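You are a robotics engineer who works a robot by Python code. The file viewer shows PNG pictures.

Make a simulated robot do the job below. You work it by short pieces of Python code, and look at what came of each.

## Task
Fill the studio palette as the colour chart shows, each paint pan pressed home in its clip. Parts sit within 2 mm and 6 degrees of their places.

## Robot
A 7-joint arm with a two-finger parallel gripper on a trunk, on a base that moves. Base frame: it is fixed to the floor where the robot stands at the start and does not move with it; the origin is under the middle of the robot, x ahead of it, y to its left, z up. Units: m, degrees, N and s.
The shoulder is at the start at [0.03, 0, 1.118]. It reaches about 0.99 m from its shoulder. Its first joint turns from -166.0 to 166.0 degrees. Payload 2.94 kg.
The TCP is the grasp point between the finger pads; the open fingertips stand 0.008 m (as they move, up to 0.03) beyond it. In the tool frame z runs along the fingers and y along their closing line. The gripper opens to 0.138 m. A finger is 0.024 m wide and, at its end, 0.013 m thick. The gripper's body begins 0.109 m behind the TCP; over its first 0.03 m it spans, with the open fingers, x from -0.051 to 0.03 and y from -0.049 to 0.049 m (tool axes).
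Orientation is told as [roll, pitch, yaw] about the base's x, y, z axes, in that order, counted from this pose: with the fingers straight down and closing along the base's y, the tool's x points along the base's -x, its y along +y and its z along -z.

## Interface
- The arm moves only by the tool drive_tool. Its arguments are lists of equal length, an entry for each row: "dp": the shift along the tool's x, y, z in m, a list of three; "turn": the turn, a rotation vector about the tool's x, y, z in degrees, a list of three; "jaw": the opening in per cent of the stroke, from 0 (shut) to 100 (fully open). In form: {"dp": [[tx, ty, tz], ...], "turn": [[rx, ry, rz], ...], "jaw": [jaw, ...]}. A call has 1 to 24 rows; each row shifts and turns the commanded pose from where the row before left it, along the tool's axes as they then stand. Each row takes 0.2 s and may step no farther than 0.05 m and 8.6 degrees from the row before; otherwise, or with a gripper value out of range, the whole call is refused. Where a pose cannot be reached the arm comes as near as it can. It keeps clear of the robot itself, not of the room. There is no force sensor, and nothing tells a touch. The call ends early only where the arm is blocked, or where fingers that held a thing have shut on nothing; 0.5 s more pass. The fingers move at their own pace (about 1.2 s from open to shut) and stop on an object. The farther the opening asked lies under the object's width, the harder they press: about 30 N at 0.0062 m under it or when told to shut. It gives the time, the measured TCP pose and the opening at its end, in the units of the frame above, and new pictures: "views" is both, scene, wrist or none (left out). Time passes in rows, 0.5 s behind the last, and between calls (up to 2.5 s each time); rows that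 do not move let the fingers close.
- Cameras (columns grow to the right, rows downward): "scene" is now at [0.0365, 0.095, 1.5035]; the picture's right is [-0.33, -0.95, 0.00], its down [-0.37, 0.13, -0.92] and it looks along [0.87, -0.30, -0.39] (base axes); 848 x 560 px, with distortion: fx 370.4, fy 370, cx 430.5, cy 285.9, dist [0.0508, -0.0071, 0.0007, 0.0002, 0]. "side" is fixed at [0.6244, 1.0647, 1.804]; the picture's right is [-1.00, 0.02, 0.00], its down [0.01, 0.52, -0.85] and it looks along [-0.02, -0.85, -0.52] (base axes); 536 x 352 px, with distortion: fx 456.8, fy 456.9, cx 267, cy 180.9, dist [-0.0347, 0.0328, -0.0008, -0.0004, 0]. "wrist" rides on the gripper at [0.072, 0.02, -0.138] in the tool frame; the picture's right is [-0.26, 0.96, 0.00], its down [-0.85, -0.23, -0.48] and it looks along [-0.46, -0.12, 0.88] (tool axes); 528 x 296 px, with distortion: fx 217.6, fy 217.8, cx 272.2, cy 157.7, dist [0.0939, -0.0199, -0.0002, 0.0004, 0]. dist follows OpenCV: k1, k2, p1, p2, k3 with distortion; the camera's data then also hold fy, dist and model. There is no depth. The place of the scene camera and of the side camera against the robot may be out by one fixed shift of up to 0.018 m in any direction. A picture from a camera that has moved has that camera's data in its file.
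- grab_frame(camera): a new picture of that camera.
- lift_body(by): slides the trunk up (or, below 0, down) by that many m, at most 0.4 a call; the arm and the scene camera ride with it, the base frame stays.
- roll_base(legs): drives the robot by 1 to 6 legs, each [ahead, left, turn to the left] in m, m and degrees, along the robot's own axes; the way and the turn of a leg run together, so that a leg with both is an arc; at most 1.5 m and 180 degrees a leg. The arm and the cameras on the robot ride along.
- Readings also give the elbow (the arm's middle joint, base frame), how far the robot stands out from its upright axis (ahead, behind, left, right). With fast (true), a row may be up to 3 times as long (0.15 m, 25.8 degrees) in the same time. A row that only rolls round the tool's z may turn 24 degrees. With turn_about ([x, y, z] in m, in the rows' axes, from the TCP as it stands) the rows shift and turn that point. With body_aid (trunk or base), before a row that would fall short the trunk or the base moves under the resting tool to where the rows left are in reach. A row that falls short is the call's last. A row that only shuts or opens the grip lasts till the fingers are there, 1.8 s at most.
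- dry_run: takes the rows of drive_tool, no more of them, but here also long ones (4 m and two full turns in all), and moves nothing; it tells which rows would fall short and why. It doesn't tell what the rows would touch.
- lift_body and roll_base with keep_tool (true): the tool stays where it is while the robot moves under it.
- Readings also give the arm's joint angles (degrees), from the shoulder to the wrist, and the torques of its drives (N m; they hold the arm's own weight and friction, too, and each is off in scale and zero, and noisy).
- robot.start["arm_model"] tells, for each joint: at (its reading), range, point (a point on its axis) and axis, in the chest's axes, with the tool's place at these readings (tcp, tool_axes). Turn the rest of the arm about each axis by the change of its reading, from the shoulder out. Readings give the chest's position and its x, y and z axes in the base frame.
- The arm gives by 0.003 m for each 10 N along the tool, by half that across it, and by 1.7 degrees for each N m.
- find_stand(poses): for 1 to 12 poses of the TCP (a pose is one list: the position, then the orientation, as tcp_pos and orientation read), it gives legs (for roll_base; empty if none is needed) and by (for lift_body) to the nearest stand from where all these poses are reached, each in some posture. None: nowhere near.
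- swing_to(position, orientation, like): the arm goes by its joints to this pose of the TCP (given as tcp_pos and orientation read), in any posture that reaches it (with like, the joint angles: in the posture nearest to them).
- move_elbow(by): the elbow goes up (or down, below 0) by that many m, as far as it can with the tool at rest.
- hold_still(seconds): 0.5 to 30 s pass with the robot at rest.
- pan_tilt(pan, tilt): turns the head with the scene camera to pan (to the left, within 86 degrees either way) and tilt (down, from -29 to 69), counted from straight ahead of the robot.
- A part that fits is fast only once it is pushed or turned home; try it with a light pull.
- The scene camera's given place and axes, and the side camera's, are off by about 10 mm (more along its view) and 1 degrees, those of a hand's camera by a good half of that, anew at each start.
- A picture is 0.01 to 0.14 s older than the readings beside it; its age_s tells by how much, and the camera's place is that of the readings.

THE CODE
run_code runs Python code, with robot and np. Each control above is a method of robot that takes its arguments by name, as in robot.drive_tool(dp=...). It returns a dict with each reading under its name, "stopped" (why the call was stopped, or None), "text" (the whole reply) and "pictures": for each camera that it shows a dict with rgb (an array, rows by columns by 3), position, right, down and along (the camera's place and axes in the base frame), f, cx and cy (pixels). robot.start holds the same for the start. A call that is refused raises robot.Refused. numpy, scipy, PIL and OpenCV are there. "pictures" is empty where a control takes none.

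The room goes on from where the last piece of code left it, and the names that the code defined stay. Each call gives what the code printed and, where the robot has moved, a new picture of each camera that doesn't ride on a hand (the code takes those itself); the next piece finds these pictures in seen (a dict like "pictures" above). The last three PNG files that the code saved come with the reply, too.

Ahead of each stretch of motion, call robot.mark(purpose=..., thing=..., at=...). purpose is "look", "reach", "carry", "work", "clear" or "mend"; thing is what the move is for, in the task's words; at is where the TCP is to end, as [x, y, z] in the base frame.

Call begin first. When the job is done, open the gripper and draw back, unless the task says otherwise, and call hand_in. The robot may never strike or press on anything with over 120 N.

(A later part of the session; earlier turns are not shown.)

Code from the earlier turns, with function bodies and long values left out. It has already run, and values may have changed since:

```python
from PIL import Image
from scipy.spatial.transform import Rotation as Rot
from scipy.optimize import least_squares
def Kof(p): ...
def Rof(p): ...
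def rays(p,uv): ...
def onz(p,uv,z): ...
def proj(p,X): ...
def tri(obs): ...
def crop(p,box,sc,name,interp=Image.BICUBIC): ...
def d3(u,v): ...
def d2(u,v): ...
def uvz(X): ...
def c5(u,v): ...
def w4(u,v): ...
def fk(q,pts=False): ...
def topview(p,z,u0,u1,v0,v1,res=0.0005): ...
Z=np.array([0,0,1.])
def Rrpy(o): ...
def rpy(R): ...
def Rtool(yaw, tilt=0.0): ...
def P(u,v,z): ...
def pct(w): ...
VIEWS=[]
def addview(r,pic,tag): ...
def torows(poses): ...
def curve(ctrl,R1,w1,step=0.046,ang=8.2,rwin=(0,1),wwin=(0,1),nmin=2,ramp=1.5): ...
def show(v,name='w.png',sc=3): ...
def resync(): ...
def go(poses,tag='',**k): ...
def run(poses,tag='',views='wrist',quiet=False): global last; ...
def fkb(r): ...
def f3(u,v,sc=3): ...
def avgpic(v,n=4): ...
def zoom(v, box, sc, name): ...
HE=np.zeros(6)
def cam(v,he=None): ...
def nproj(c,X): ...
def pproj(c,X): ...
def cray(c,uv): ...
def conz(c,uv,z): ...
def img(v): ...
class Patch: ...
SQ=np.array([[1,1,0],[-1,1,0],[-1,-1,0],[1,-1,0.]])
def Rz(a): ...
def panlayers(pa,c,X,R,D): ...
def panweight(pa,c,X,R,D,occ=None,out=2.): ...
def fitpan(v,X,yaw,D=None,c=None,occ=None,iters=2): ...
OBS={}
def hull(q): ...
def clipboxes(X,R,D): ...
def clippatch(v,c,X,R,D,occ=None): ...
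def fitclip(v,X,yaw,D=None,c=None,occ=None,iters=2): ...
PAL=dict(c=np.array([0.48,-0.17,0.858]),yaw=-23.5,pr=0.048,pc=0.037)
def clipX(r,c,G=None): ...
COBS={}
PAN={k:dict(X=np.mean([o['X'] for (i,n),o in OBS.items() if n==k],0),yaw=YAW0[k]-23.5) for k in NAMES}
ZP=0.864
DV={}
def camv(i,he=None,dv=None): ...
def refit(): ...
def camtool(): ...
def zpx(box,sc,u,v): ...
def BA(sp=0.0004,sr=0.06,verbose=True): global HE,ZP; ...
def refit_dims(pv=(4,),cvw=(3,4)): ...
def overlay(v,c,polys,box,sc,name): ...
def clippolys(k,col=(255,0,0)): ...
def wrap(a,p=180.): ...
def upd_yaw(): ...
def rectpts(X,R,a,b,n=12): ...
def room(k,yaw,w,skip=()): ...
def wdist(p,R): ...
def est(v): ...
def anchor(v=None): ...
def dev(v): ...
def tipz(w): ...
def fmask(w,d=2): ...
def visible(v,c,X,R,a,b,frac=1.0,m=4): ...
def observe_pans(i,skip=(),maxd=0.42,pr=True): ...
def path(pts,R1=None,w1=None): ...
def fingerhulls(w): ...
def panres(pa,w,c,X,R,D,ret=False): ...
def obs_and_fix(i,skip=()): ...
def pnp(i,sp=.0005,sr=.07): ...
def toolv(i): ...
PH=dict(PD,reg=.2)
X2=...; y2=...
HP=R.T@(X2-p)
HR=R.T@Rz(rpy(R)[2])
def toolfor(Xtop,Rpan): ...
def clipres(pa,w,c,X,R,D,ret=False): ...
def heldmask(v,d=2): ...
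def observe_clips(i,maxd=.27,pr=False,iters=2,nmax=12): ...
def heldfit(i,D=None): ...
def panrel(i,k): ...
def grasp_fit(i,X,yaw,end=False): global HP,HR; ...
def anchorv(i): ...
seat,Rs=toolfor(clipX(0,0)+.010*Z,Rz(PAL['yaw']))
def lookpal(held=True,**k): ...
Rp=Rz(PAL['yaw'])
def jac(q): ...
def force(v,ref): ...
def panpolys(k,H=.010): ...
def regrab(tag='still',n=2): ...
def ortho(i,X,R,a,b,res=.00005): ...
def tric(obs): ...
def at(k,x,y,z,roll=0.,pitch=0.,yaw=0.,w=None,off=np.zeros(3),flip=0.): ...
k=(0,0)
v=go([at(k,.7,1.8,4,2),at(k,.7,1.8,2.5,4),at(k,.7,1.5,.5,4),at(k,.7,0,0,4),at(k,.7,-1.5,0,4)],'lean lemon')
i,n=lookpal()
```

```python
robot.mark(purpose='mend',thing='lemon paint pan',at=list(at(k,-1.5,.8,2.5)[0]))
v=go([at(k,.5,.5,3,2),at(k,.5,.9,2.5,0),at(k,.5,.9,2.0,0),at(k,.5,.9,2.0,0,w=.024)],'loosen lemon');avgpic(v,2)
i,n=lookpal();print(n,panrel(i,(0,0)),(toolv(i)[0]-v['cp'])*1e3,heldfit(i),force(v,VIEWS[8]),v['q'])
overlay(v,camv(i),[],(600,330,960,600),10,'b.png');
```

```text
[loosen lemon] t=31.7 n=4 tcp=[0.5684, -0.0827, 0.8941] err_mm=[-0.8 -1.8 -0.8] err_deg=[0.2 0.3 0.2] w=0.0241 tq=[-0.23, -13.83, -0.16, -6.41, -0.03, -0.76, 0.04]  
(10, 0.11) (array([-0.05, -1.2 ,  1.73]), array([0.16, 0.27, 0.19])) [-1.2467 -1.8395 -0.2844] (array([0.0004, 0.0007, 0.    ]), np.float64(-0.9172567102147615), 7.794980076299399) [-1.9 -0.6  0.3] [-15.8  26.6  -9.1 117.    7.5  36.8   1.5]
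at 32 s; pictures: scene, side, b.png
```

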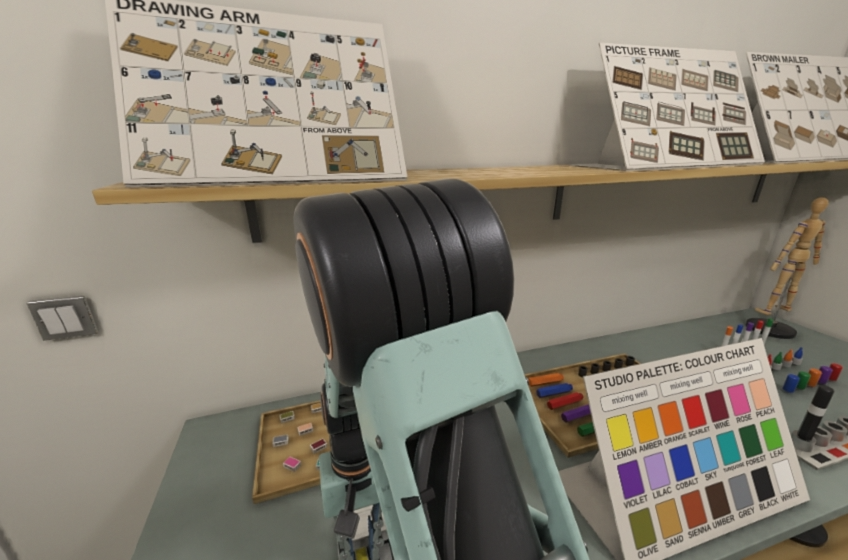

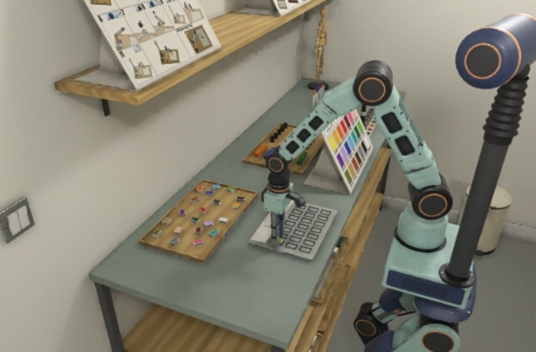

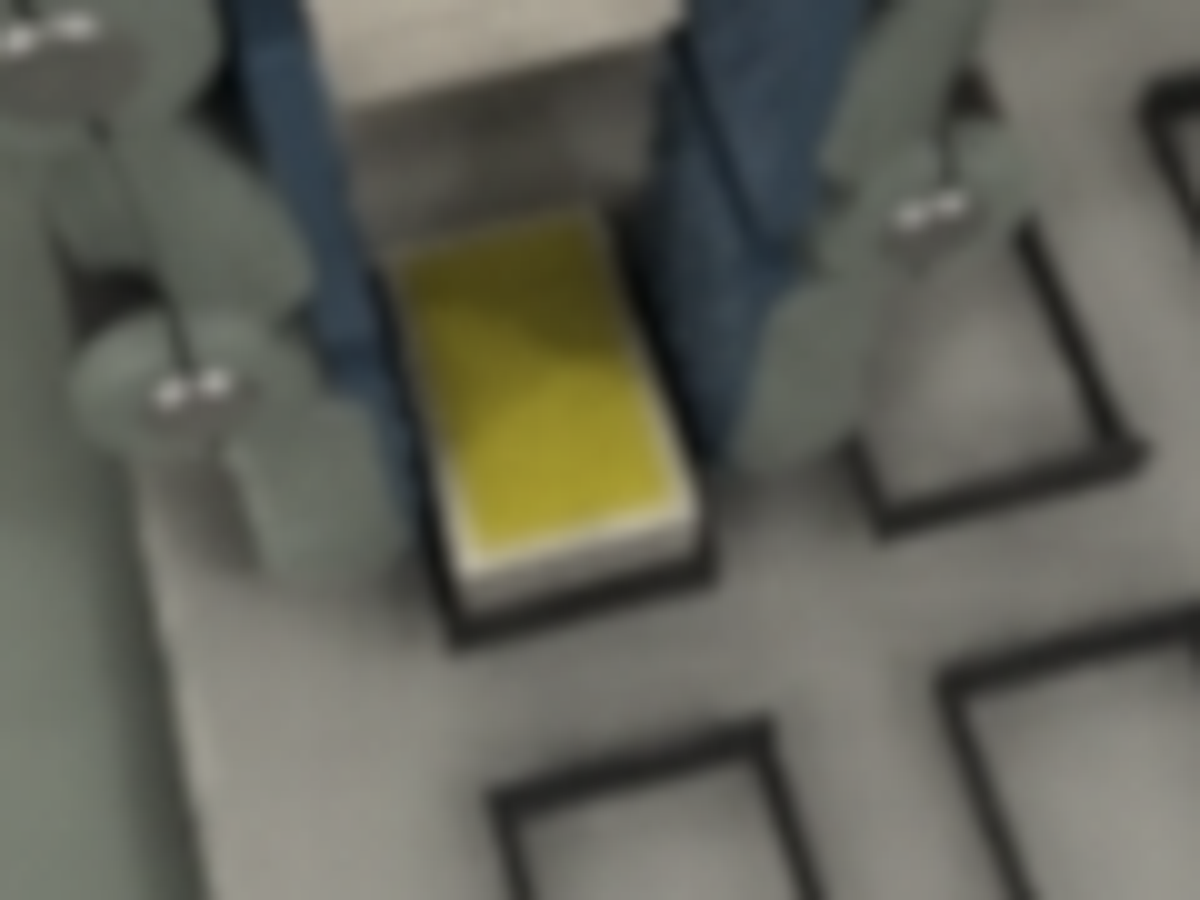

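```python
seenp=[];dups=[]
for j,v in enumerate(VIEWS):
    key=tuple(v['pic']['position'])
    if key in seenp: dups.append(j)
    seenp.append(key)
    if j>=5: print(j,v['tag'],(v['R'].T@(v['pic']['position']-v['p'])*1e3).round(1),'dv',(DV[j][:3]*1e3).round(2),np.degrees(DV[j][3:]).round(2),'tool-read',((toolv(j)[0]-v['p'])*1e3).round(1))
print(dups,np.mean([v['R'].T@(v['pic']['position']-v['p']) for v in VIEWS],0))
import copy
BK=copy.deepcopy((HE,ZP,PAL,PAN,DV,OBS,COBS,HP,HR))
for key in [q for q in COBS if q[0] in dups+[15,21]]: del COBS[key]
for j in(9,17,22): observe_pans(j,pr=False)
BA(sp=.0007,sr=.07)
grasp_fit(7,X2,y2)
for j in(10,13,17,18,19,22,23): print(j,panrel(j,(0,0)))
```

```text
5 at lemon [  72.3   19.4 -139.5] dv [ 0.39 -0.45 -0.11] [ 0.06 -0.02 -0.09] tool-read [-0.2 -0.4  0.9]
6 at lemon [  72.3   19.2 -139.3] dv [ 0.07 -0.09 -0.17] [-0.03  0.02 -0.01] tool-read [-1.  -0.4  0.7]
7 grip lemon [  71.1   18.9 -140. ] dv [-0.8   0.6   0.36] [0.03 0.01 0.05] tool-read [-1.4 -0.9  1.9]
8 hover lemon [  71.    17.3 -139.1] dv [-0.19  1.07  1.06] [ 0.07 -0.01 -0.  ] tool-read [-0.2 -1.6  1.7]
9 in lemon [  72.8   18.3 -140.5] dv [ 0.19  0.87 -0.05] [ 0.15 -0.07 -0.12] tool-read [-1.2 -0.4  1.9]
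10 press lemon [  72.7   18.9 -140.3] dv [-0.08  0.57  0.19] [ 0.11  0.02 -0.02] tool-read [-1.2 -0.2  2. ]
11 pull lemon [  71.7   18.1 -140.9] dv [-0.25  1.16 -0.31] [ 0.13 -0.02 -0.12] tool-read [-0.7 -0.6  2. ]
12 still [  71.7   18.1 -140.9] dv [-0.25  1.15 -0.27] [ 0.14 -0.02 -0.12] tool-read [-0.7 -0.6  2.1]
13 press lemon [  71.9   18.2 -138.8] dv [-0.26  1.16  0.46] [ 0.09 -0.02 -0.01] tool-read [-0.8 -0.2  0.7]
14 press lemon [  72.1   18.2 -138.7] dv [-0.23  1.15  0.44] [ 0.09 -0.02 -0.01] tool-read [-0.8 -0.2  0.6]
15 slide lemon [  71.8   18.5 -138.7] dv [-0.62  1.25  0.42] [ 0.06 -0.01 -0.04] tool-read [-0.9 -0.2  0.7]
16 pull lemon [  71.7   19.5 -139.5] dv [-0.56  0.15  0.41] [ 0.07  0.01 -0.05] tool-read [-0.4 -0.3  1.4]
17 press lemon [  71.4   18.4 -139.8] dv [-0.07  0.89 -0.31] [ 0.09 -0.02 -0.12] tool-read [ 0.3 -0.6  1. ]
18 press lemon [  71.4   19.6 -140.1] dv [-0.75  1.64  0.47] [ 0.04 -0.01  0.  ] tool-read [-0.5  1.2  1.9]
19 re-press lemon [  71.3   19.4 -139.6] dv [-0.11  0.44  1.23] [ 0.05 -0.03 -0.06] tool-read [ 0.3 -0.2  2.3]
20 pull lemon [  72.2   19.3 -139.3] dv [-0.24  0.4  -0.27] [ 0.04 -0.02 -0.2 ] tool-read [-0.6 -0.1  0.6]
21 feel lemon [  72.    18.5 -138.4] dv [-0.16  1.37  0.82] [ 0.08 -0.05 -0.06] tool-read [-0.6 -0.1  0.8]
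22 lean lemon [  70.3   19.1 -139.1] dv [-1.61  1.11  1.59] [ 0.04  0.07 -0.04] tool-read [-0.4 -0.3  2.1]
23 loosen lemon [  71.1   20.3 -138.1] dv [-1.68  0.11  0.73] [ 0.07 -0.05 -0.06] tool-read [-0.4 -0.   0.5]
[12] [ 0.0718  0.0189 -0.1394]
HE [-2.9953 -5.1785 -2.1395] [-0.205   0.4003  0.3978] sd [0.2289 0.2108 0.4455] [0.0284 0.0462 0.0643]
ZP 0.8662493545700369 0.0005332189626988886 PAL {'c': array([ 0.4792, -0.1642,  0.8592]), 'yaw': -23.845953102841804, 'pr': 0.04670758762559287, 'pc': 0.03711104386379031} [0.2836 0.2819 0.4977 1.2435 0.0539 0.0409]
0 start 31 rms 0.1 [-0.18 -1.31 -1.3 ] [-0.  -0.1  0.1]
1 stand 15 rms 0.07 [ 0.79 -0.34 -0.75] [-0.05 -0.03  0.06]
3 over palette 30 rms 0.1 [ 0.32 -0.16 -0.01] [-0.01 -0.01 -0.03]
4 pre lemon 13 rms 0.09 [ 0.43 -0.74 -0.11] [ 0.    0.19 -0.04]
5 at lemon 5 rms 0.04 [ 0.53 -0.87 -0.21] [ 0.03 -0.01 -0.05]
6 at lemon 7 rms 0.03 [ 0.15 -0.57 -0.23] [-0.04  0.01  0.02]
7 grip lemon 7 rms 0.03 [-0.71  0.16  0.26] [0.01 0.01 0.07]
8 hover lemon 10 rms 0.07 [0.1  0.5  0.82] [0.01 0.   0.04]
9 in lemon 11 rms 0.09 [ 0.53  0.38 -0.36] [ 0.07 -0.04 -0.07]
10 press lemon 10 rms 0.1 [ 0.18  0.05 -0.07] [0.04 0.03 0.03]
11 pull lemon 11 rms 0.09 [ 0.04  0.66 -0.59] [ 0.06 -0.01 -0.07]
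13 press lemon 10 rms 0.09 [0.05 0.61 0.22] [ 0.03 -0.    0.04]
14 press lemon 10 rms 0.09 [0.09 0.6  0.19] [ 0.03 -0.01  0.03]
16 pull lemon 11 rms 0.08 [-0.28 -0.38  0.17] [ 0.01  0.01 -0.01]
17 press lemon 10 rms 0.08 [ 0.22  0.35 -0.55] [ 0.03 -0.01 -0.07]
18 press lemon 10 rms 0.09 [-0.44  1.04  0.28] [-0.   -0.    0.04]
19 re-press lemon 10 rms 0.07 [ 0.2  -0.12  1.01] [-0.   -0.02 -0.01]
20 pull lemon 11 rms 0.09 [ 0.04 -0.15 -0.48] [-0.02 -0.01 -0.15]
22 lean lemon 10 rms 0.1 [-1.41  0.53  1.41] [-0.01  0.05  0.  ]
23 loosen lemon 10 rms 0.11 [-1.33 -0.44  0.49] [ 0.01 -0.02 -0.02]
  in hand [ 2.05 -0.05 23.52] yaw off -0.4 e 4.7 moved 1.25
10 (array([-0.02, -0.45,  2.03]), array([ 0.04, -0.11,  0.29]))
13 (array([-0.01,  0.33,  1.86]), array([0.01, 0.03, 0.24]))
17 (array([-0.03,  0.27,  1.99]), array([0.06, 0.01, 0.26]))
18 (array([-0.  , -0.54,  2.01]), array([ 0.16, -0.  ,  0.25]))
19 (array([-0.08,  0.18,  2.03]), array([0.09, 0.02, 0.27]))
22 (array([-0.09, -0.35,  3.09]), array([4.22, 0.13, 0.25]))
23 (array([-0.01, -1.21,  1.68]), array([0.1 , 0.29, 0.24]))
at 32 s; pictures: none, as the robot has not moved
```

```python
def fit6(i,k,x0,free=(0,1,2,3,4,5),D=None,d=1):
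    v=VIEWS[i];c=camv(i);Rp=Rz(PAL['yaw']);D=D or PH;x0=np.array(x0,float);free=list(free)
    def pose(a):
        x=x0.copy();x[free]=a;return clipX(*k)+Rp@x[:3]/1e3,Rp@Rot.from_euler('xyz',x[3:],degrees=True).as_matrix()
    X,R=pose(x0[free]);pa=Patch(v,pproj(c,X+(SQ*[.015,.0095,0])@R.T));w=panweight(pa,c,X,R,D,fmask(v['w'],d),out=1.5)
    o=least_squares(lambda a:panres(pa,w,c,*pose(a+x0[free]),D),np.zeros(len(free)),loss='soft_l1',f_scale=6,max_nfev=40)
    return (o.x+x0[free]).round(2),round(np.sqrt(np.mean(o.fun**2)),1)
for j,y_ in[(23,-.5),(18,-.5),(19,.2)]:
    print(j,fit6(j,k,[0,y_,12,0,0,0]),fit6(j,k,[0,y_,12,0,0,0],(0,1,3,5)),fit6(j,k,[0,y_,12,0,0,0],(1,2,3,5)))
ims=[]
for j in(23,18,16):
    o,xs,ys=ortho(j,clipX(0,0)+.006*Z,Rz(PAL['yaw']),.026,.018,.00007);ims.append(255*(o/o.max()).clip(0,1)**.7)
Image.fromarray(np.hstack(ims).astype(np.uint8)).save('a.png')
for v in VIEWS[8:]: print(v['tag'],(Rz(PAL['yaw']).T@(v['cp']-seat)*1e3).round(1),v['tq'],v['q'])
```

```text
23 (array([-1.04, -0.22, 13.69, -2.32,  6.55, -1.33]), np.float64(7.4)) (array([ 0.32, -0.49, -2.23, -0.75]), np.float64(7.6)) (array([-0.41, 12.73, -1.8 , -0.76]), np.float64(7.6))
18 (array([-0.66, -2.12,  3.75, -9.71, 25.64, -7.8 ]), np.float64(5.8)) (array([-0.07, -0.64, -3.43, -1.26]), np.float64(7.7)) (array([-0.66, 11.77, -3.45, -1.32]), np.float64(7.7))
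19 (array([-0.99, -1.36,  3.59, -9.51, 27.31, -7.55]), np.float64(5.2)) (array([-0.18,  0.17, -3.13, -1.  ]), np.float64(7.3)) (array([ 0.09, 11.49, -3.39, -1.1 ]), np.float64(7.3))
hover lemon [-0.1 -0.1 11.9] [  0.62 -13.49   0.07  -5.33   0.04  -0.18   0.06] [-17.   25.3 -10.  117.4   7.4  37.1   2.3]
in lemon [0. 0. 1.] [ -0.41 -12.77  -0.26  -4.69  -0.17   0.06   0.01] [-16.2  26.5  -9.5 117.2   7.9  36.6   1.2]
press lemon [-0.   0.6 -5.5] [ 1.06 -6.58 -0.44 -2.04 -0.23 -0.74 -0.01] [-16.4  26.7  -9.6 117.2   7.8  36.4   1.4]
pull lemon [-0.   1.   3.5] [  0.03 -14.38  -0.16  -5.23  -0.09   0.17   0.08] [-16.4  26.3  -9.6 117.3   7.7  36.6   1.5]
still [-0.   1.   3.5] [  0.03 -14.38  -0.16  -5.23  -0.09   0.17   0.08] [-16.4  26.3  -9.6 117.3   7.7  36.6   1.5]
press lemon [-0.   1.6 -7. ] [-0.15 -4.92  0.35 -2.23  0.06 -1.37  0.04] [-16.5  26.8  -9.5 117.    7.7  36.5   1.7]
press lemon [ -0.4   1.2 -11. ] [ 0.2  -2.56  0.74 -1.15  0.12 -1.74 -0.02] [-16.5  26.9  -9.5 116.9   7.7  36.5   1.7]
slide lemon [-0.2 -0.4 -0.5] [  0.33 -11.99  -0.59  -4.19  -0.26   0.21   0.05] [-16.3  26.5  -9.4 117.3   7.8  36.4   1.5]
pull lemon [-0.   0.6  4.5] [ -0.1  -13.2   -0.38  -5.11  -0.15   0.48   0.02] [-16.3  26.1  -9.5 117.4   7.6  36.6   1.5]
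press lemon [ 0.3  1.3 -3. ] [ 0.04 -8.4   0.32 -3.35  0.05 -0.38  0.03] [-16.4  26.7  -9.5 117.1   7.6  36.5   1.7]
press lemon [ 0.4  0.  -3. ] [ 0.63 -9.18 -0.66 -2.84 -0.37 -0.17  0.07] [-16.2  26.6  -9.3 117.2   7.7  36.4   1.5]
re-press lemon [ 0.5  1.  -6. ] [ 0.11 -5.49  0.23 -2.49 -0.05 -1.2   0.1 ] [-16.2  26.8  -9.2 117.    7.5  36.5   1.8]
pull lemon [0.5 1.  4.5] [  0.   -14.04  -0.28  -5.77  -0.08   0.15   0.08] [-16.2  26.2  -9.2 117.3   7.4  36.7   1.8]
feel lemon [2.3 0.9 3.5] [  1.34 -13.05  -0.45  -6.58  -0.21  -1.28   0.  ] [-16.1  26.4  -9.2 117.    7.5  36.9   1.8]
lean lemon [ 0.7 -3.8 -0.1] [ 2.35 -9.58 -1.45 -4.07 -0.68 -1.1  -0.02] [-10.5  26.2  -6.1 117.6  12.1  36.4  -4.9]
loosen lemon [0.5 0.9 2. ] [ -0.23 -13.83  -0.16  -6.41  -0.03  -0.76   0.04] [-15.8  26.6  -9.1 117.    7.5  36.8   1.5]
at 32 s; pictures: a.png
```

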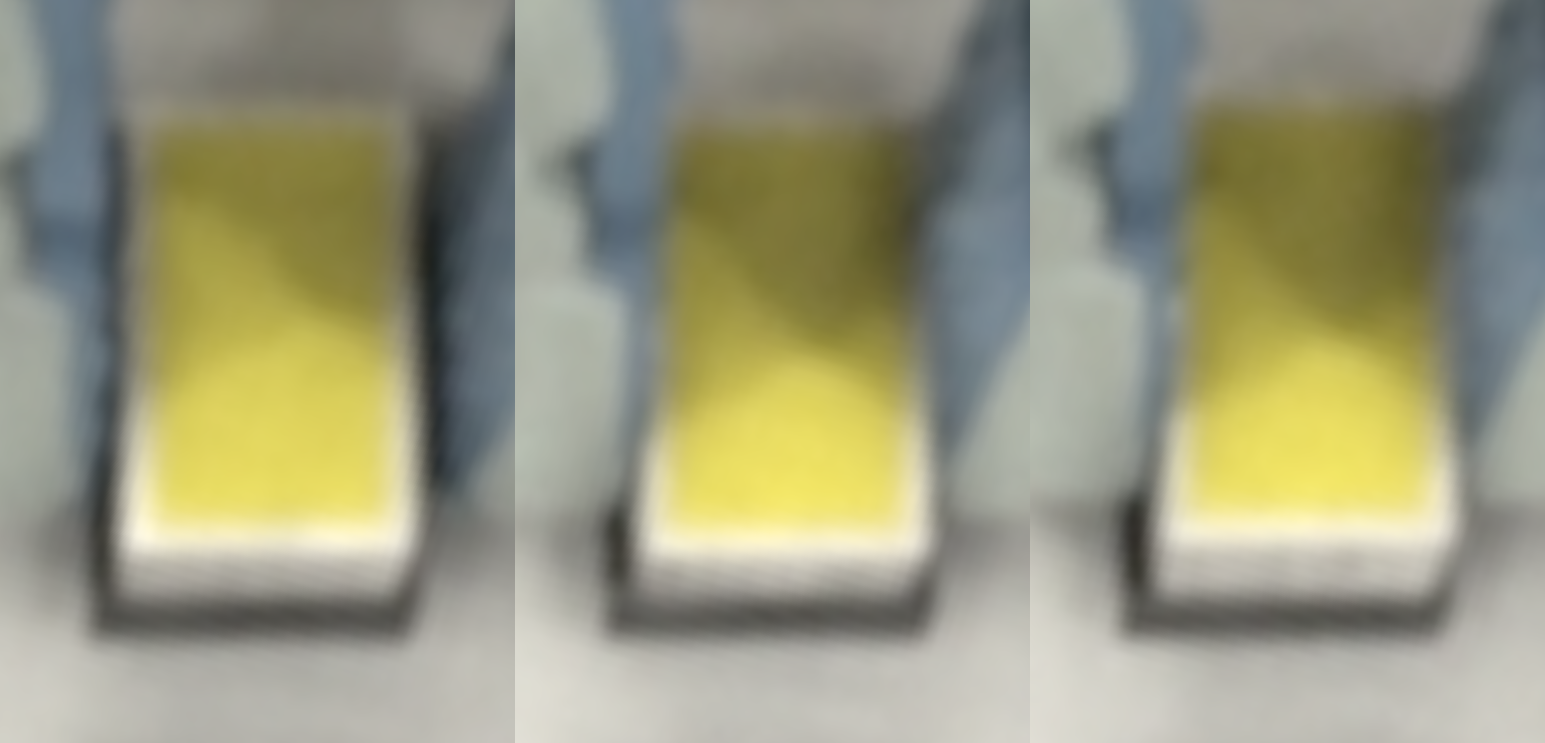

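```python
last=robot.hold_still(seconds=0.5);print(last['joint torques'],last['joint angles'],last['tcp_pos'],last['width'])
v=regrab();i,n=lookpal();print(n,panrel(i,(0,0)),(toolv(i)[0]-v['cp'])*1e3,heldfit(i),force(v,VIEWS[8]))
print(fit6(i,k,[0,-.5,12,0,0,0],(0,1,5)),fit6(23,k,[0,-.5,12,0,0,0],(0,1,5)))
overlay(v,camv(i),[],(600,330,960,600),10,'b.png');
```

```text
[-0.1, -13.73, -0.11, -6.17, 0.01, -0.93, 0.05] [-15.8, 26.7, -9.1, 117.0, 7.5, 36.8, 1.5] [0.5685, -0.0827, 0.8941] 0.0241
(10, 0.12) (array([-0.01, -1.15,  1.77]), array([0.08, 0.34, 0.28])) [-0.8786 -2.4235 -0.4217] (array([0.0004, 0.0006, 0.    ]), np.float64(-1.0334695036061032), 7.481066487863411) [-2.2 -0.6  1. ]
(array([ 0.31, -0.54, -0.66]), np.float64(7.3)) (array([ 0.3 , -0.46, -0.74]), np.float64(7.7))
at 32 s; pictures: scene, side, b.png
```

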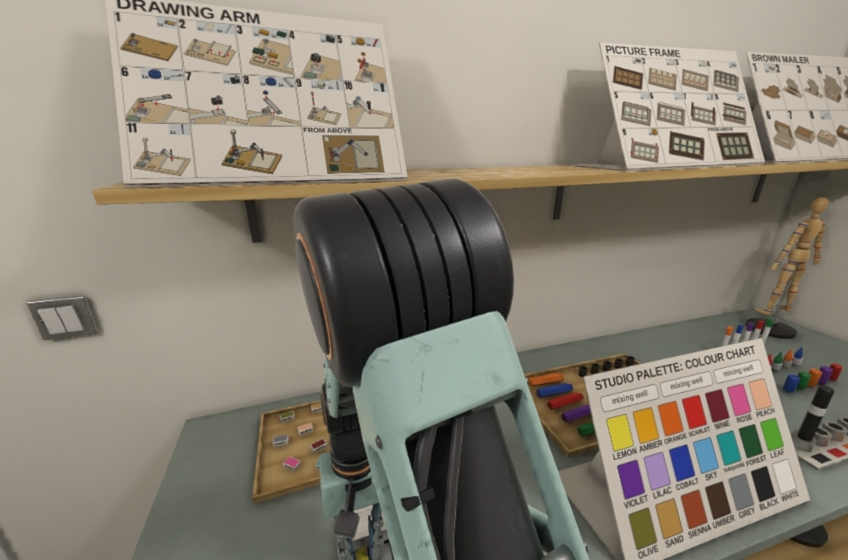

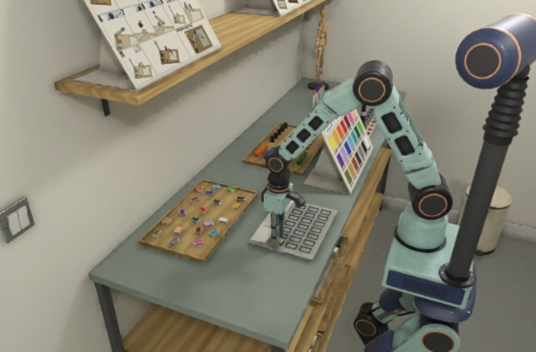

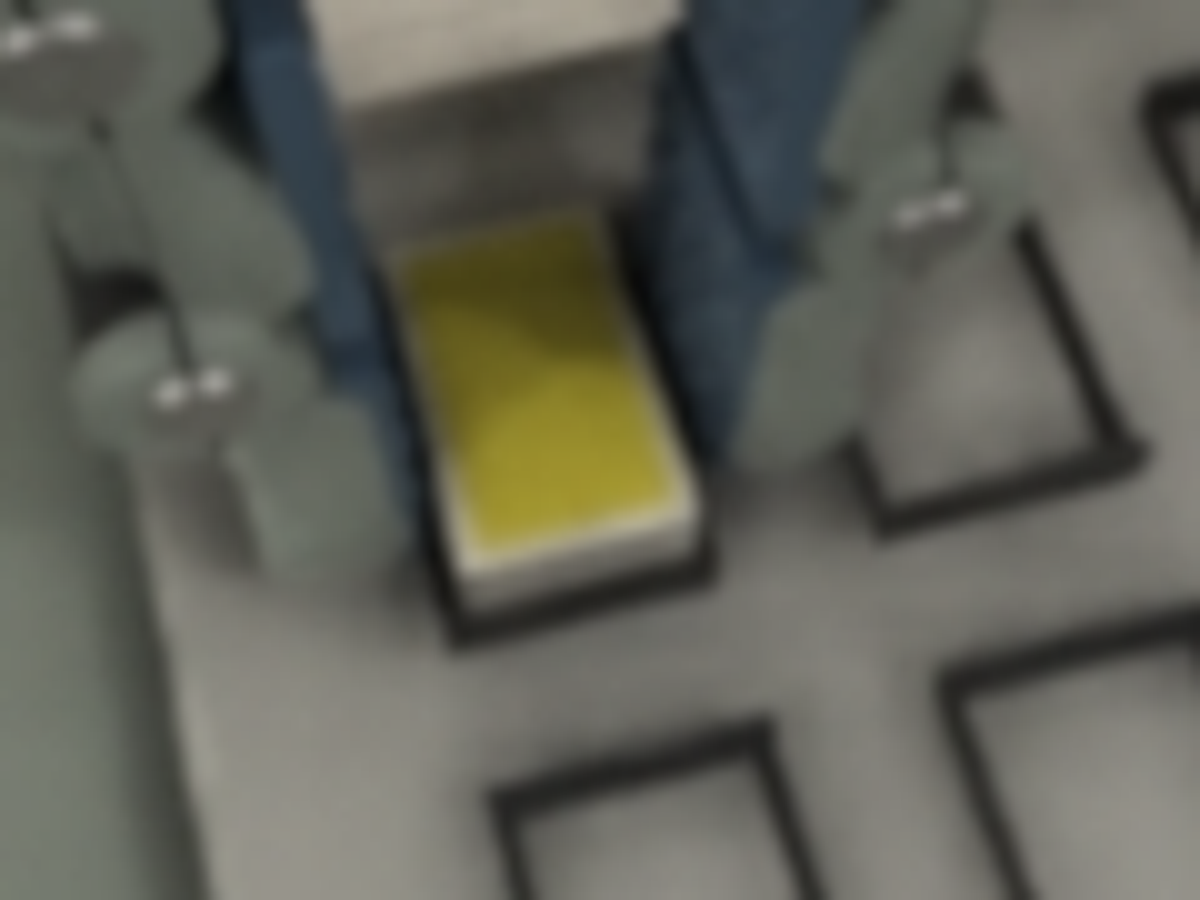

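```python
v=go([at(k,-1,1.4,2.3),at(k,-2.0,1.8,2.0)],'centre');avgpic(v,2)
i,n=lookpal();print(n,panrel(i,(0,0)),force(v,VIEWS[8]),v['q'])
print(fit6(i,k,[0,-.5,12,0,0,0],(0,1,5)))
overlay(v,camv(i),[],(600,330,960,600),10,'b.png');
```

```text
[centre] t=32.9 n=2 tcp=[0.5691, -0.0823, 0.8932] err_mm=[ 1.5 -2.6 -1.5] err_deg=[0.1 0.1 0.2] w=0.0241 tq=[0.32, -14.24, -0.15, -5.05, -0.01, -0.13, 0.05]  
(11, 0.07) (array([-0.44,  0.29,  2.25]), array([0.17, 0.18, 0.23])) [ 0.6  0.1 -1.7] [-16.1  26.5  -9.1 117.3   7.4  36.5   1.8]
(array([ 0.32, -0.32, -0.62]), np.float64(6.9))
at 33 s; pictures: scene, side, b.png
```

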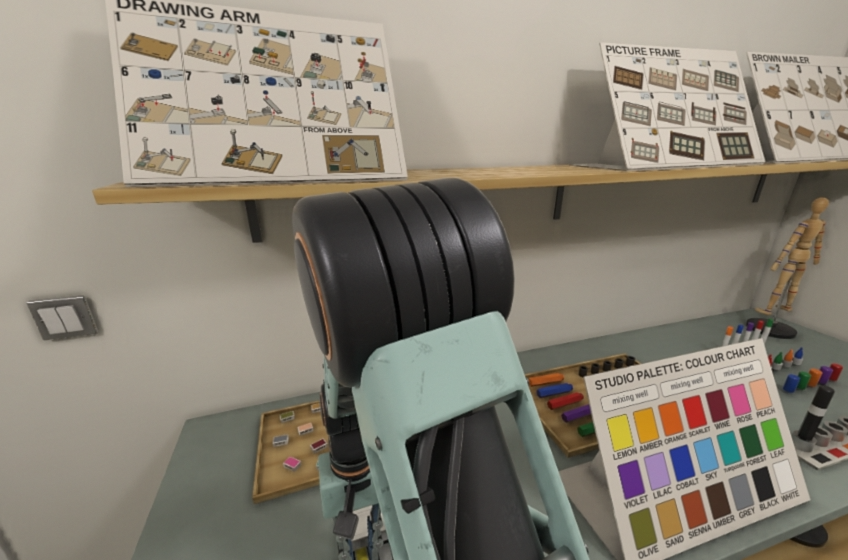

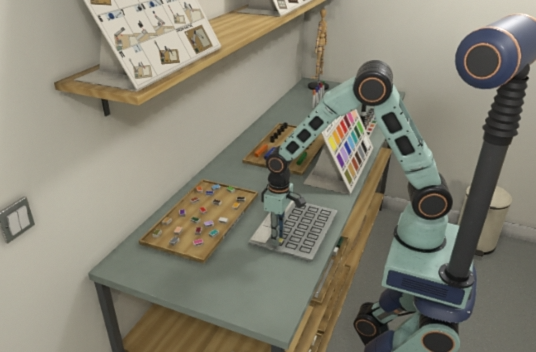

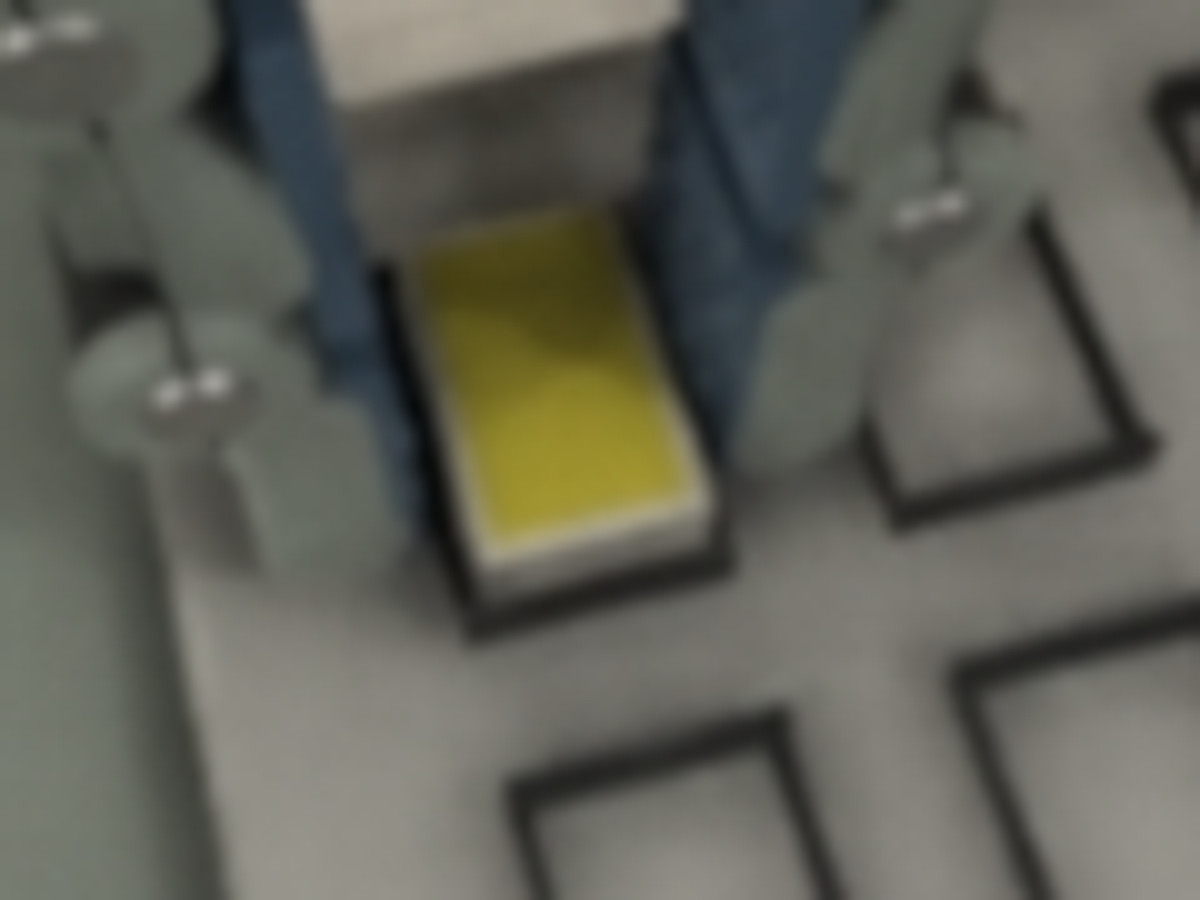

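```python
v=go([at(k,-3.2,1.5,2.2),at(k,-3.7,1.4,2.2),at(k,-3.7,1.4,2.2,w=.0125)],'regrip');avgpic(v,2)
i,n=lookpal();print(n,panrel(i,(0,0)),force(v,VIEWS[8]),v['q'],heldfit(i))
print(fit6(i,k,[0,-.1,12,0,0,0],(0,1,5)),fit6(i,k,[0,-.1,10,0,0,0],(0,1,5)))
overlay(v,camv(i),[],(600,330,960,600),10,'b.png');
```

```text
[regrip] t=34.1 n=3 tcp=[0.5664, -0.0806, 0.8945] err_mm=[ 0.5 -1.2 -0.4] err_deg=[0.1 0.1 0.2] w=0.0192 tq=[-0.1, -13.76, 0.09, -5.06, -0.01, -0.04, 0.07]  
(11, 0.09) (array([-3.2 , -0.22,  2.35]), array([0.17, 0.12, 0.24])) [ 0.7 -0.4 -0.8] [-16.1  26.1  -9.1 117.8   7.4  36.3   1.7] (array([ 0.0035, -0.0002,  0.    ]), np.float64(-0.9913716506686728), 5.524572197465274)
(array([ 0.43, -0.44, -0.83]), np.float64(5.6)) (array([ 1.19, -0.68, -0.82]), np.float64(5.7))
at 34 s; pictures: scene, side, b.png
```

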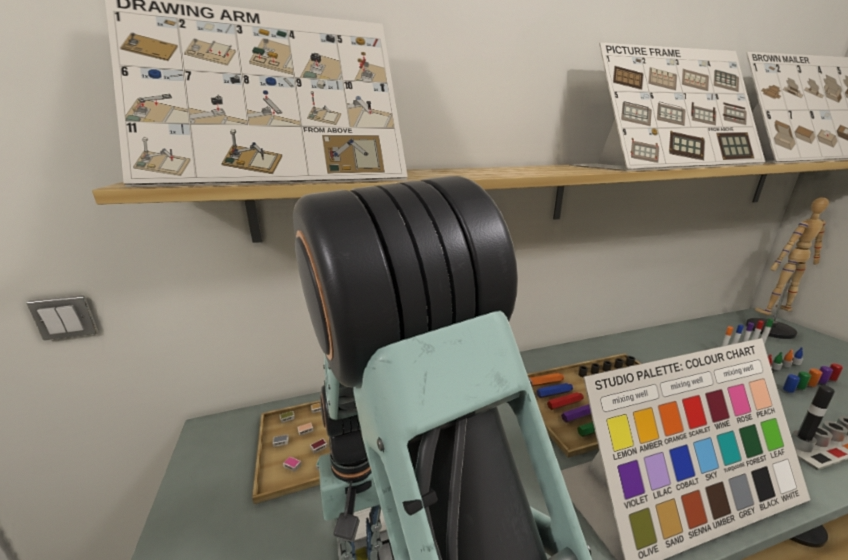

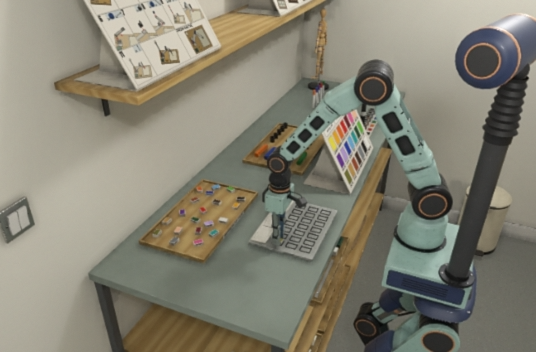

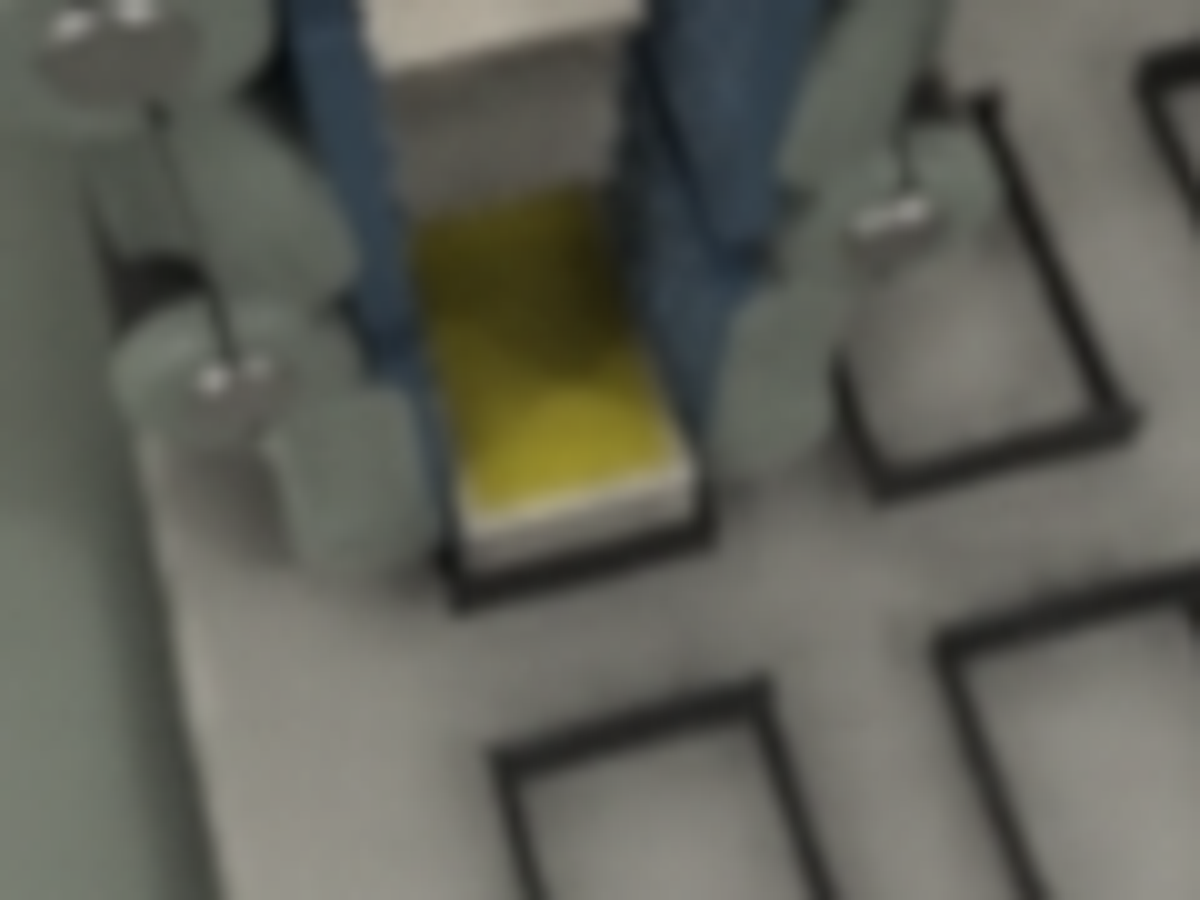

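```python
robot.mark(purpose='work',thing='lemon paint pan',at=list(at(k,-3.2,0,0)[0]))
v=go([at(k,-3.7,1.45,z) for z in(1,-1,-3.5,-6)],'press');avgpic(v,2)
i,n=lookpal();print(n,panrel(i,(0,0)),force(v,VIEWS[8]),v['q'])
print(fit6(i,k,[0,-.1,12,0,0,0],(0,1,5)),fit6(i,k,[0,-.1,10,0,0,0],(0,1,5)))
overlay(v,camv(i),[],(600,330,960,600),10,'b.png');
```

```text
[press] t=35.1 n=4 tcp=[0.5664, -0.0806, 0.8942] err_mm=[ 0.5 -1.3  7.5] err_deg=[0.1 0.2 0.3] w=0.0192 tq=[0.02, -5.74, 0.02, -2.95, -0.08, -1.04, 0.08]  
(11, 0.09) (array([-3.07, -0.31,  1.86]), array([0.02, 0.1 , 0.21])) [-3.3 -0.3 19.8] [-16.1  26.5  -9.1 117.6   7.4  36.3   1.9]
(array([ 0.38, -0.63, -1.1 ]), np.float64(5.9)) (array([ 1.15, -0.85, -1.02]), np.float64(6.1))
at 35 s; pictures: scene, side, b.png
```

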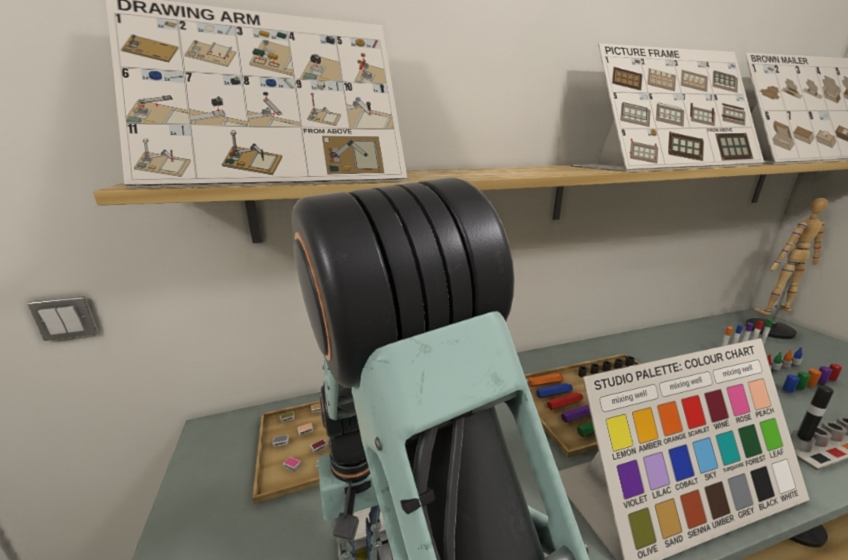

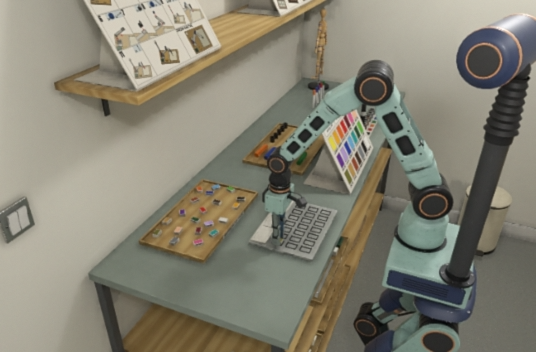

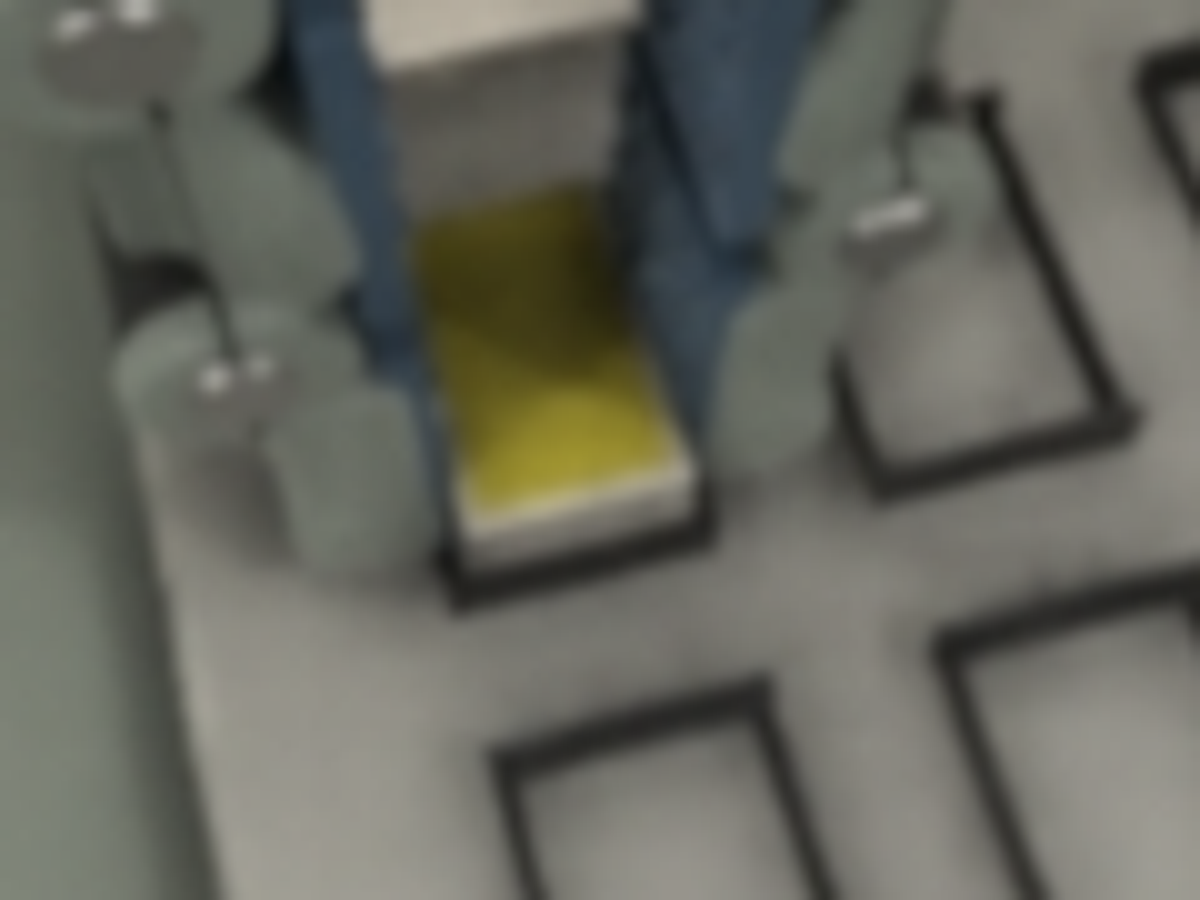

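```python
v=go([at(k,-4.0,1.45,z) for z in(-9,-12,-15,-18)],'press');avgpic(v,2)
i,n=lookpal();print(n,panrel(i,(0,0)),force(v,VIEWS[8]),v['q'])
print(fit6(i,k,[0,-.1,12,0,0,0],(0,1,5)),fit6(i,k,[0,-.1,10,0,0,0],(0,1,5)))
overlay(v,camv(i),[],(600,330,960,600),10,'b.png');
```

```text
[press] t=36.1 n=4 tcp=[0.5663, -0.0805, 0.894] err_mm=[ 0.7 -1.3 19.3] err_deg=[ 0.1 -0.1  0.3] w=0.0192 tq=[0.15, 5.11, 1.0, 1.97, 0.14, -2.07, 0.04]  
(11, 0.08) (array([-3.08, -0.28,  1.81]), array([ 0.03, -0.13,  0.22])) [-6.5 -1.2 47.8] [-16.2  26.8  -9.1 117.4   7.4  36.1   1.9]
(array([ 0.31, -0.57, -1.11]), np.float64(5.7)) (array([ 1.04, -0.77, -1.06]), np.float64(5.8))
at 36 s; pictures: scene, side, b.png
```

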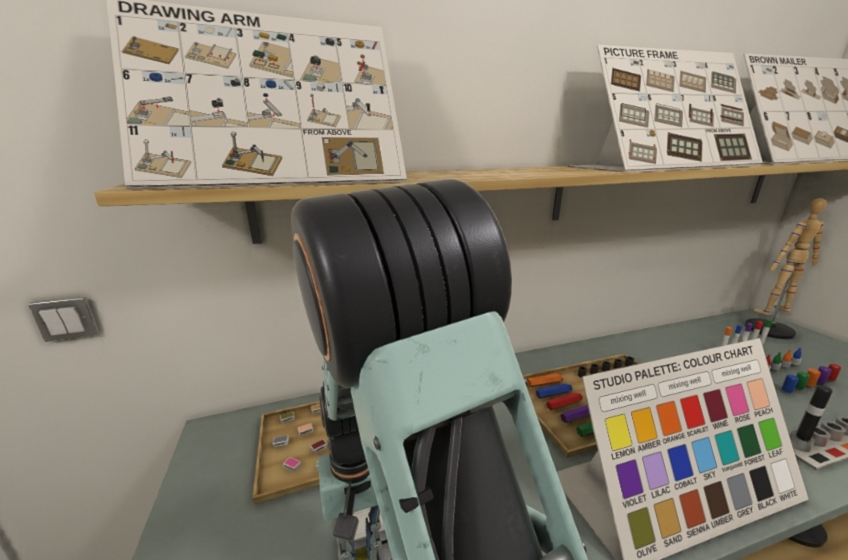

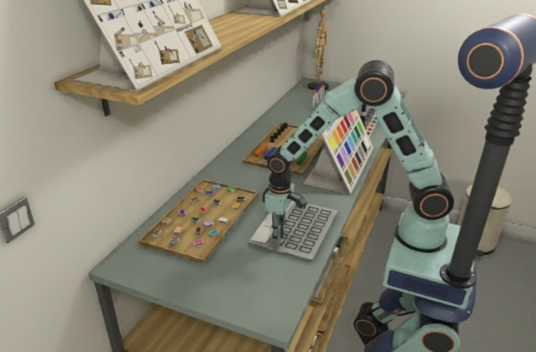

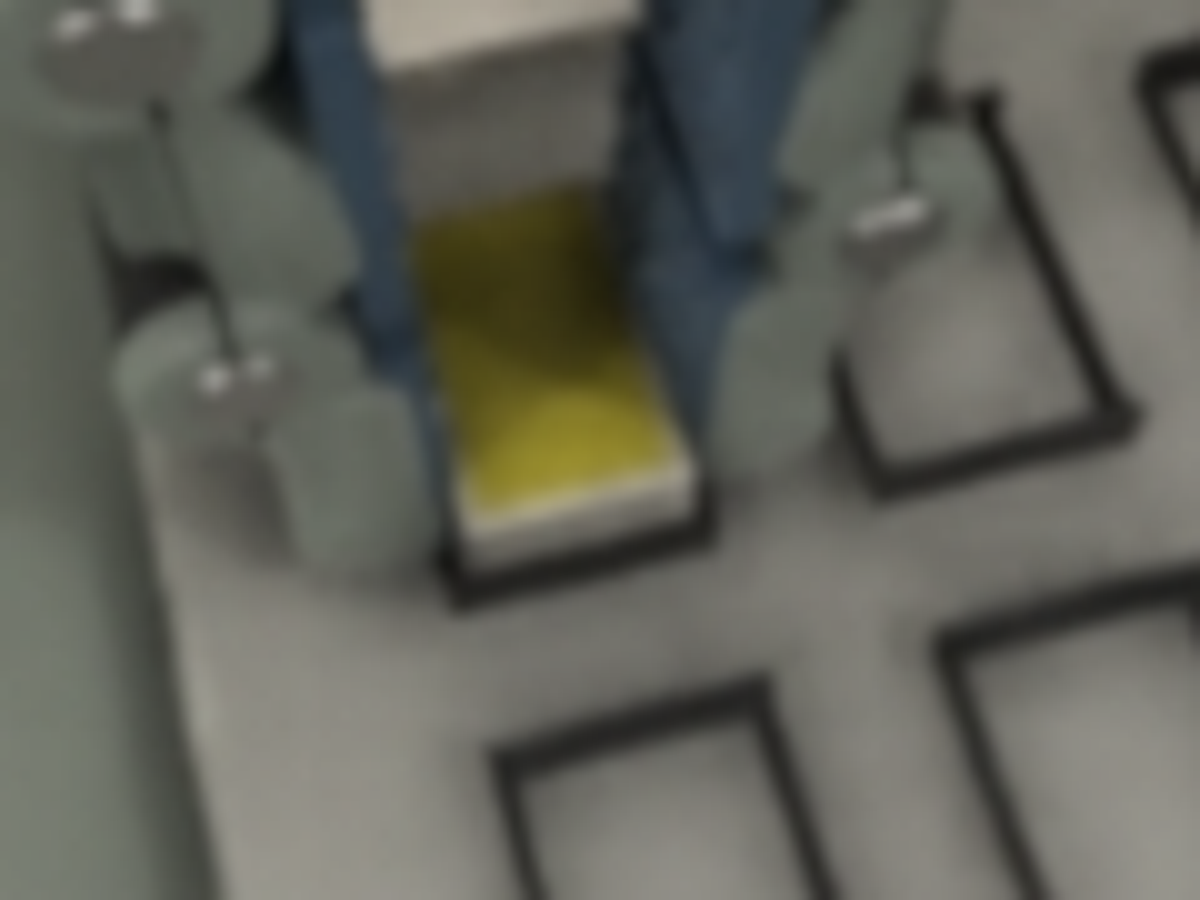

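```python
v=go([at(k,-3.7,1.45,z) for z in(-8,0,3.6)],'pull');avgpic(v,2)
i,n=lookpal();print(n,panrel(i,(0,0)),force(v,VIEWS[8]),v['q'])
print(fit6(i,k,[0,-.1,12,0,0,0],(0,1,5)),fit6(i,k,[0.35,-.1,12,0,0,0],(2,1,5)))
overlay(v,camv(i),[],(600,330,960,600),10,'b.png');
```

```text
[pull] t=37.2 n=3 tcp=[0.5654, -0.0802, 0.8947] err_mm=[-0.5 -0.9 -1.6] err_deg=[ 0.1 -0.   0.2] w=0.0192 tq=[-0.18, -13.01, 0.14, -5.1, 0.0, 0.22, 0.04]  
(10, 0.07) (array([-3.3 ,  0.27,  3.54]), array([0.18, 0.08, 0.23])) [ 1.  -0.5  0.2] [-17.7  25.9 -11.  117.8   8.6  36.8   0.8]
(array([ 0.87, -0.15, -1.16]), np.float64(5.7)) (array([13.28, -0.07, -1.08]), np.float64(5.7))
at 37 s; pictures: scene, side, b.png
```

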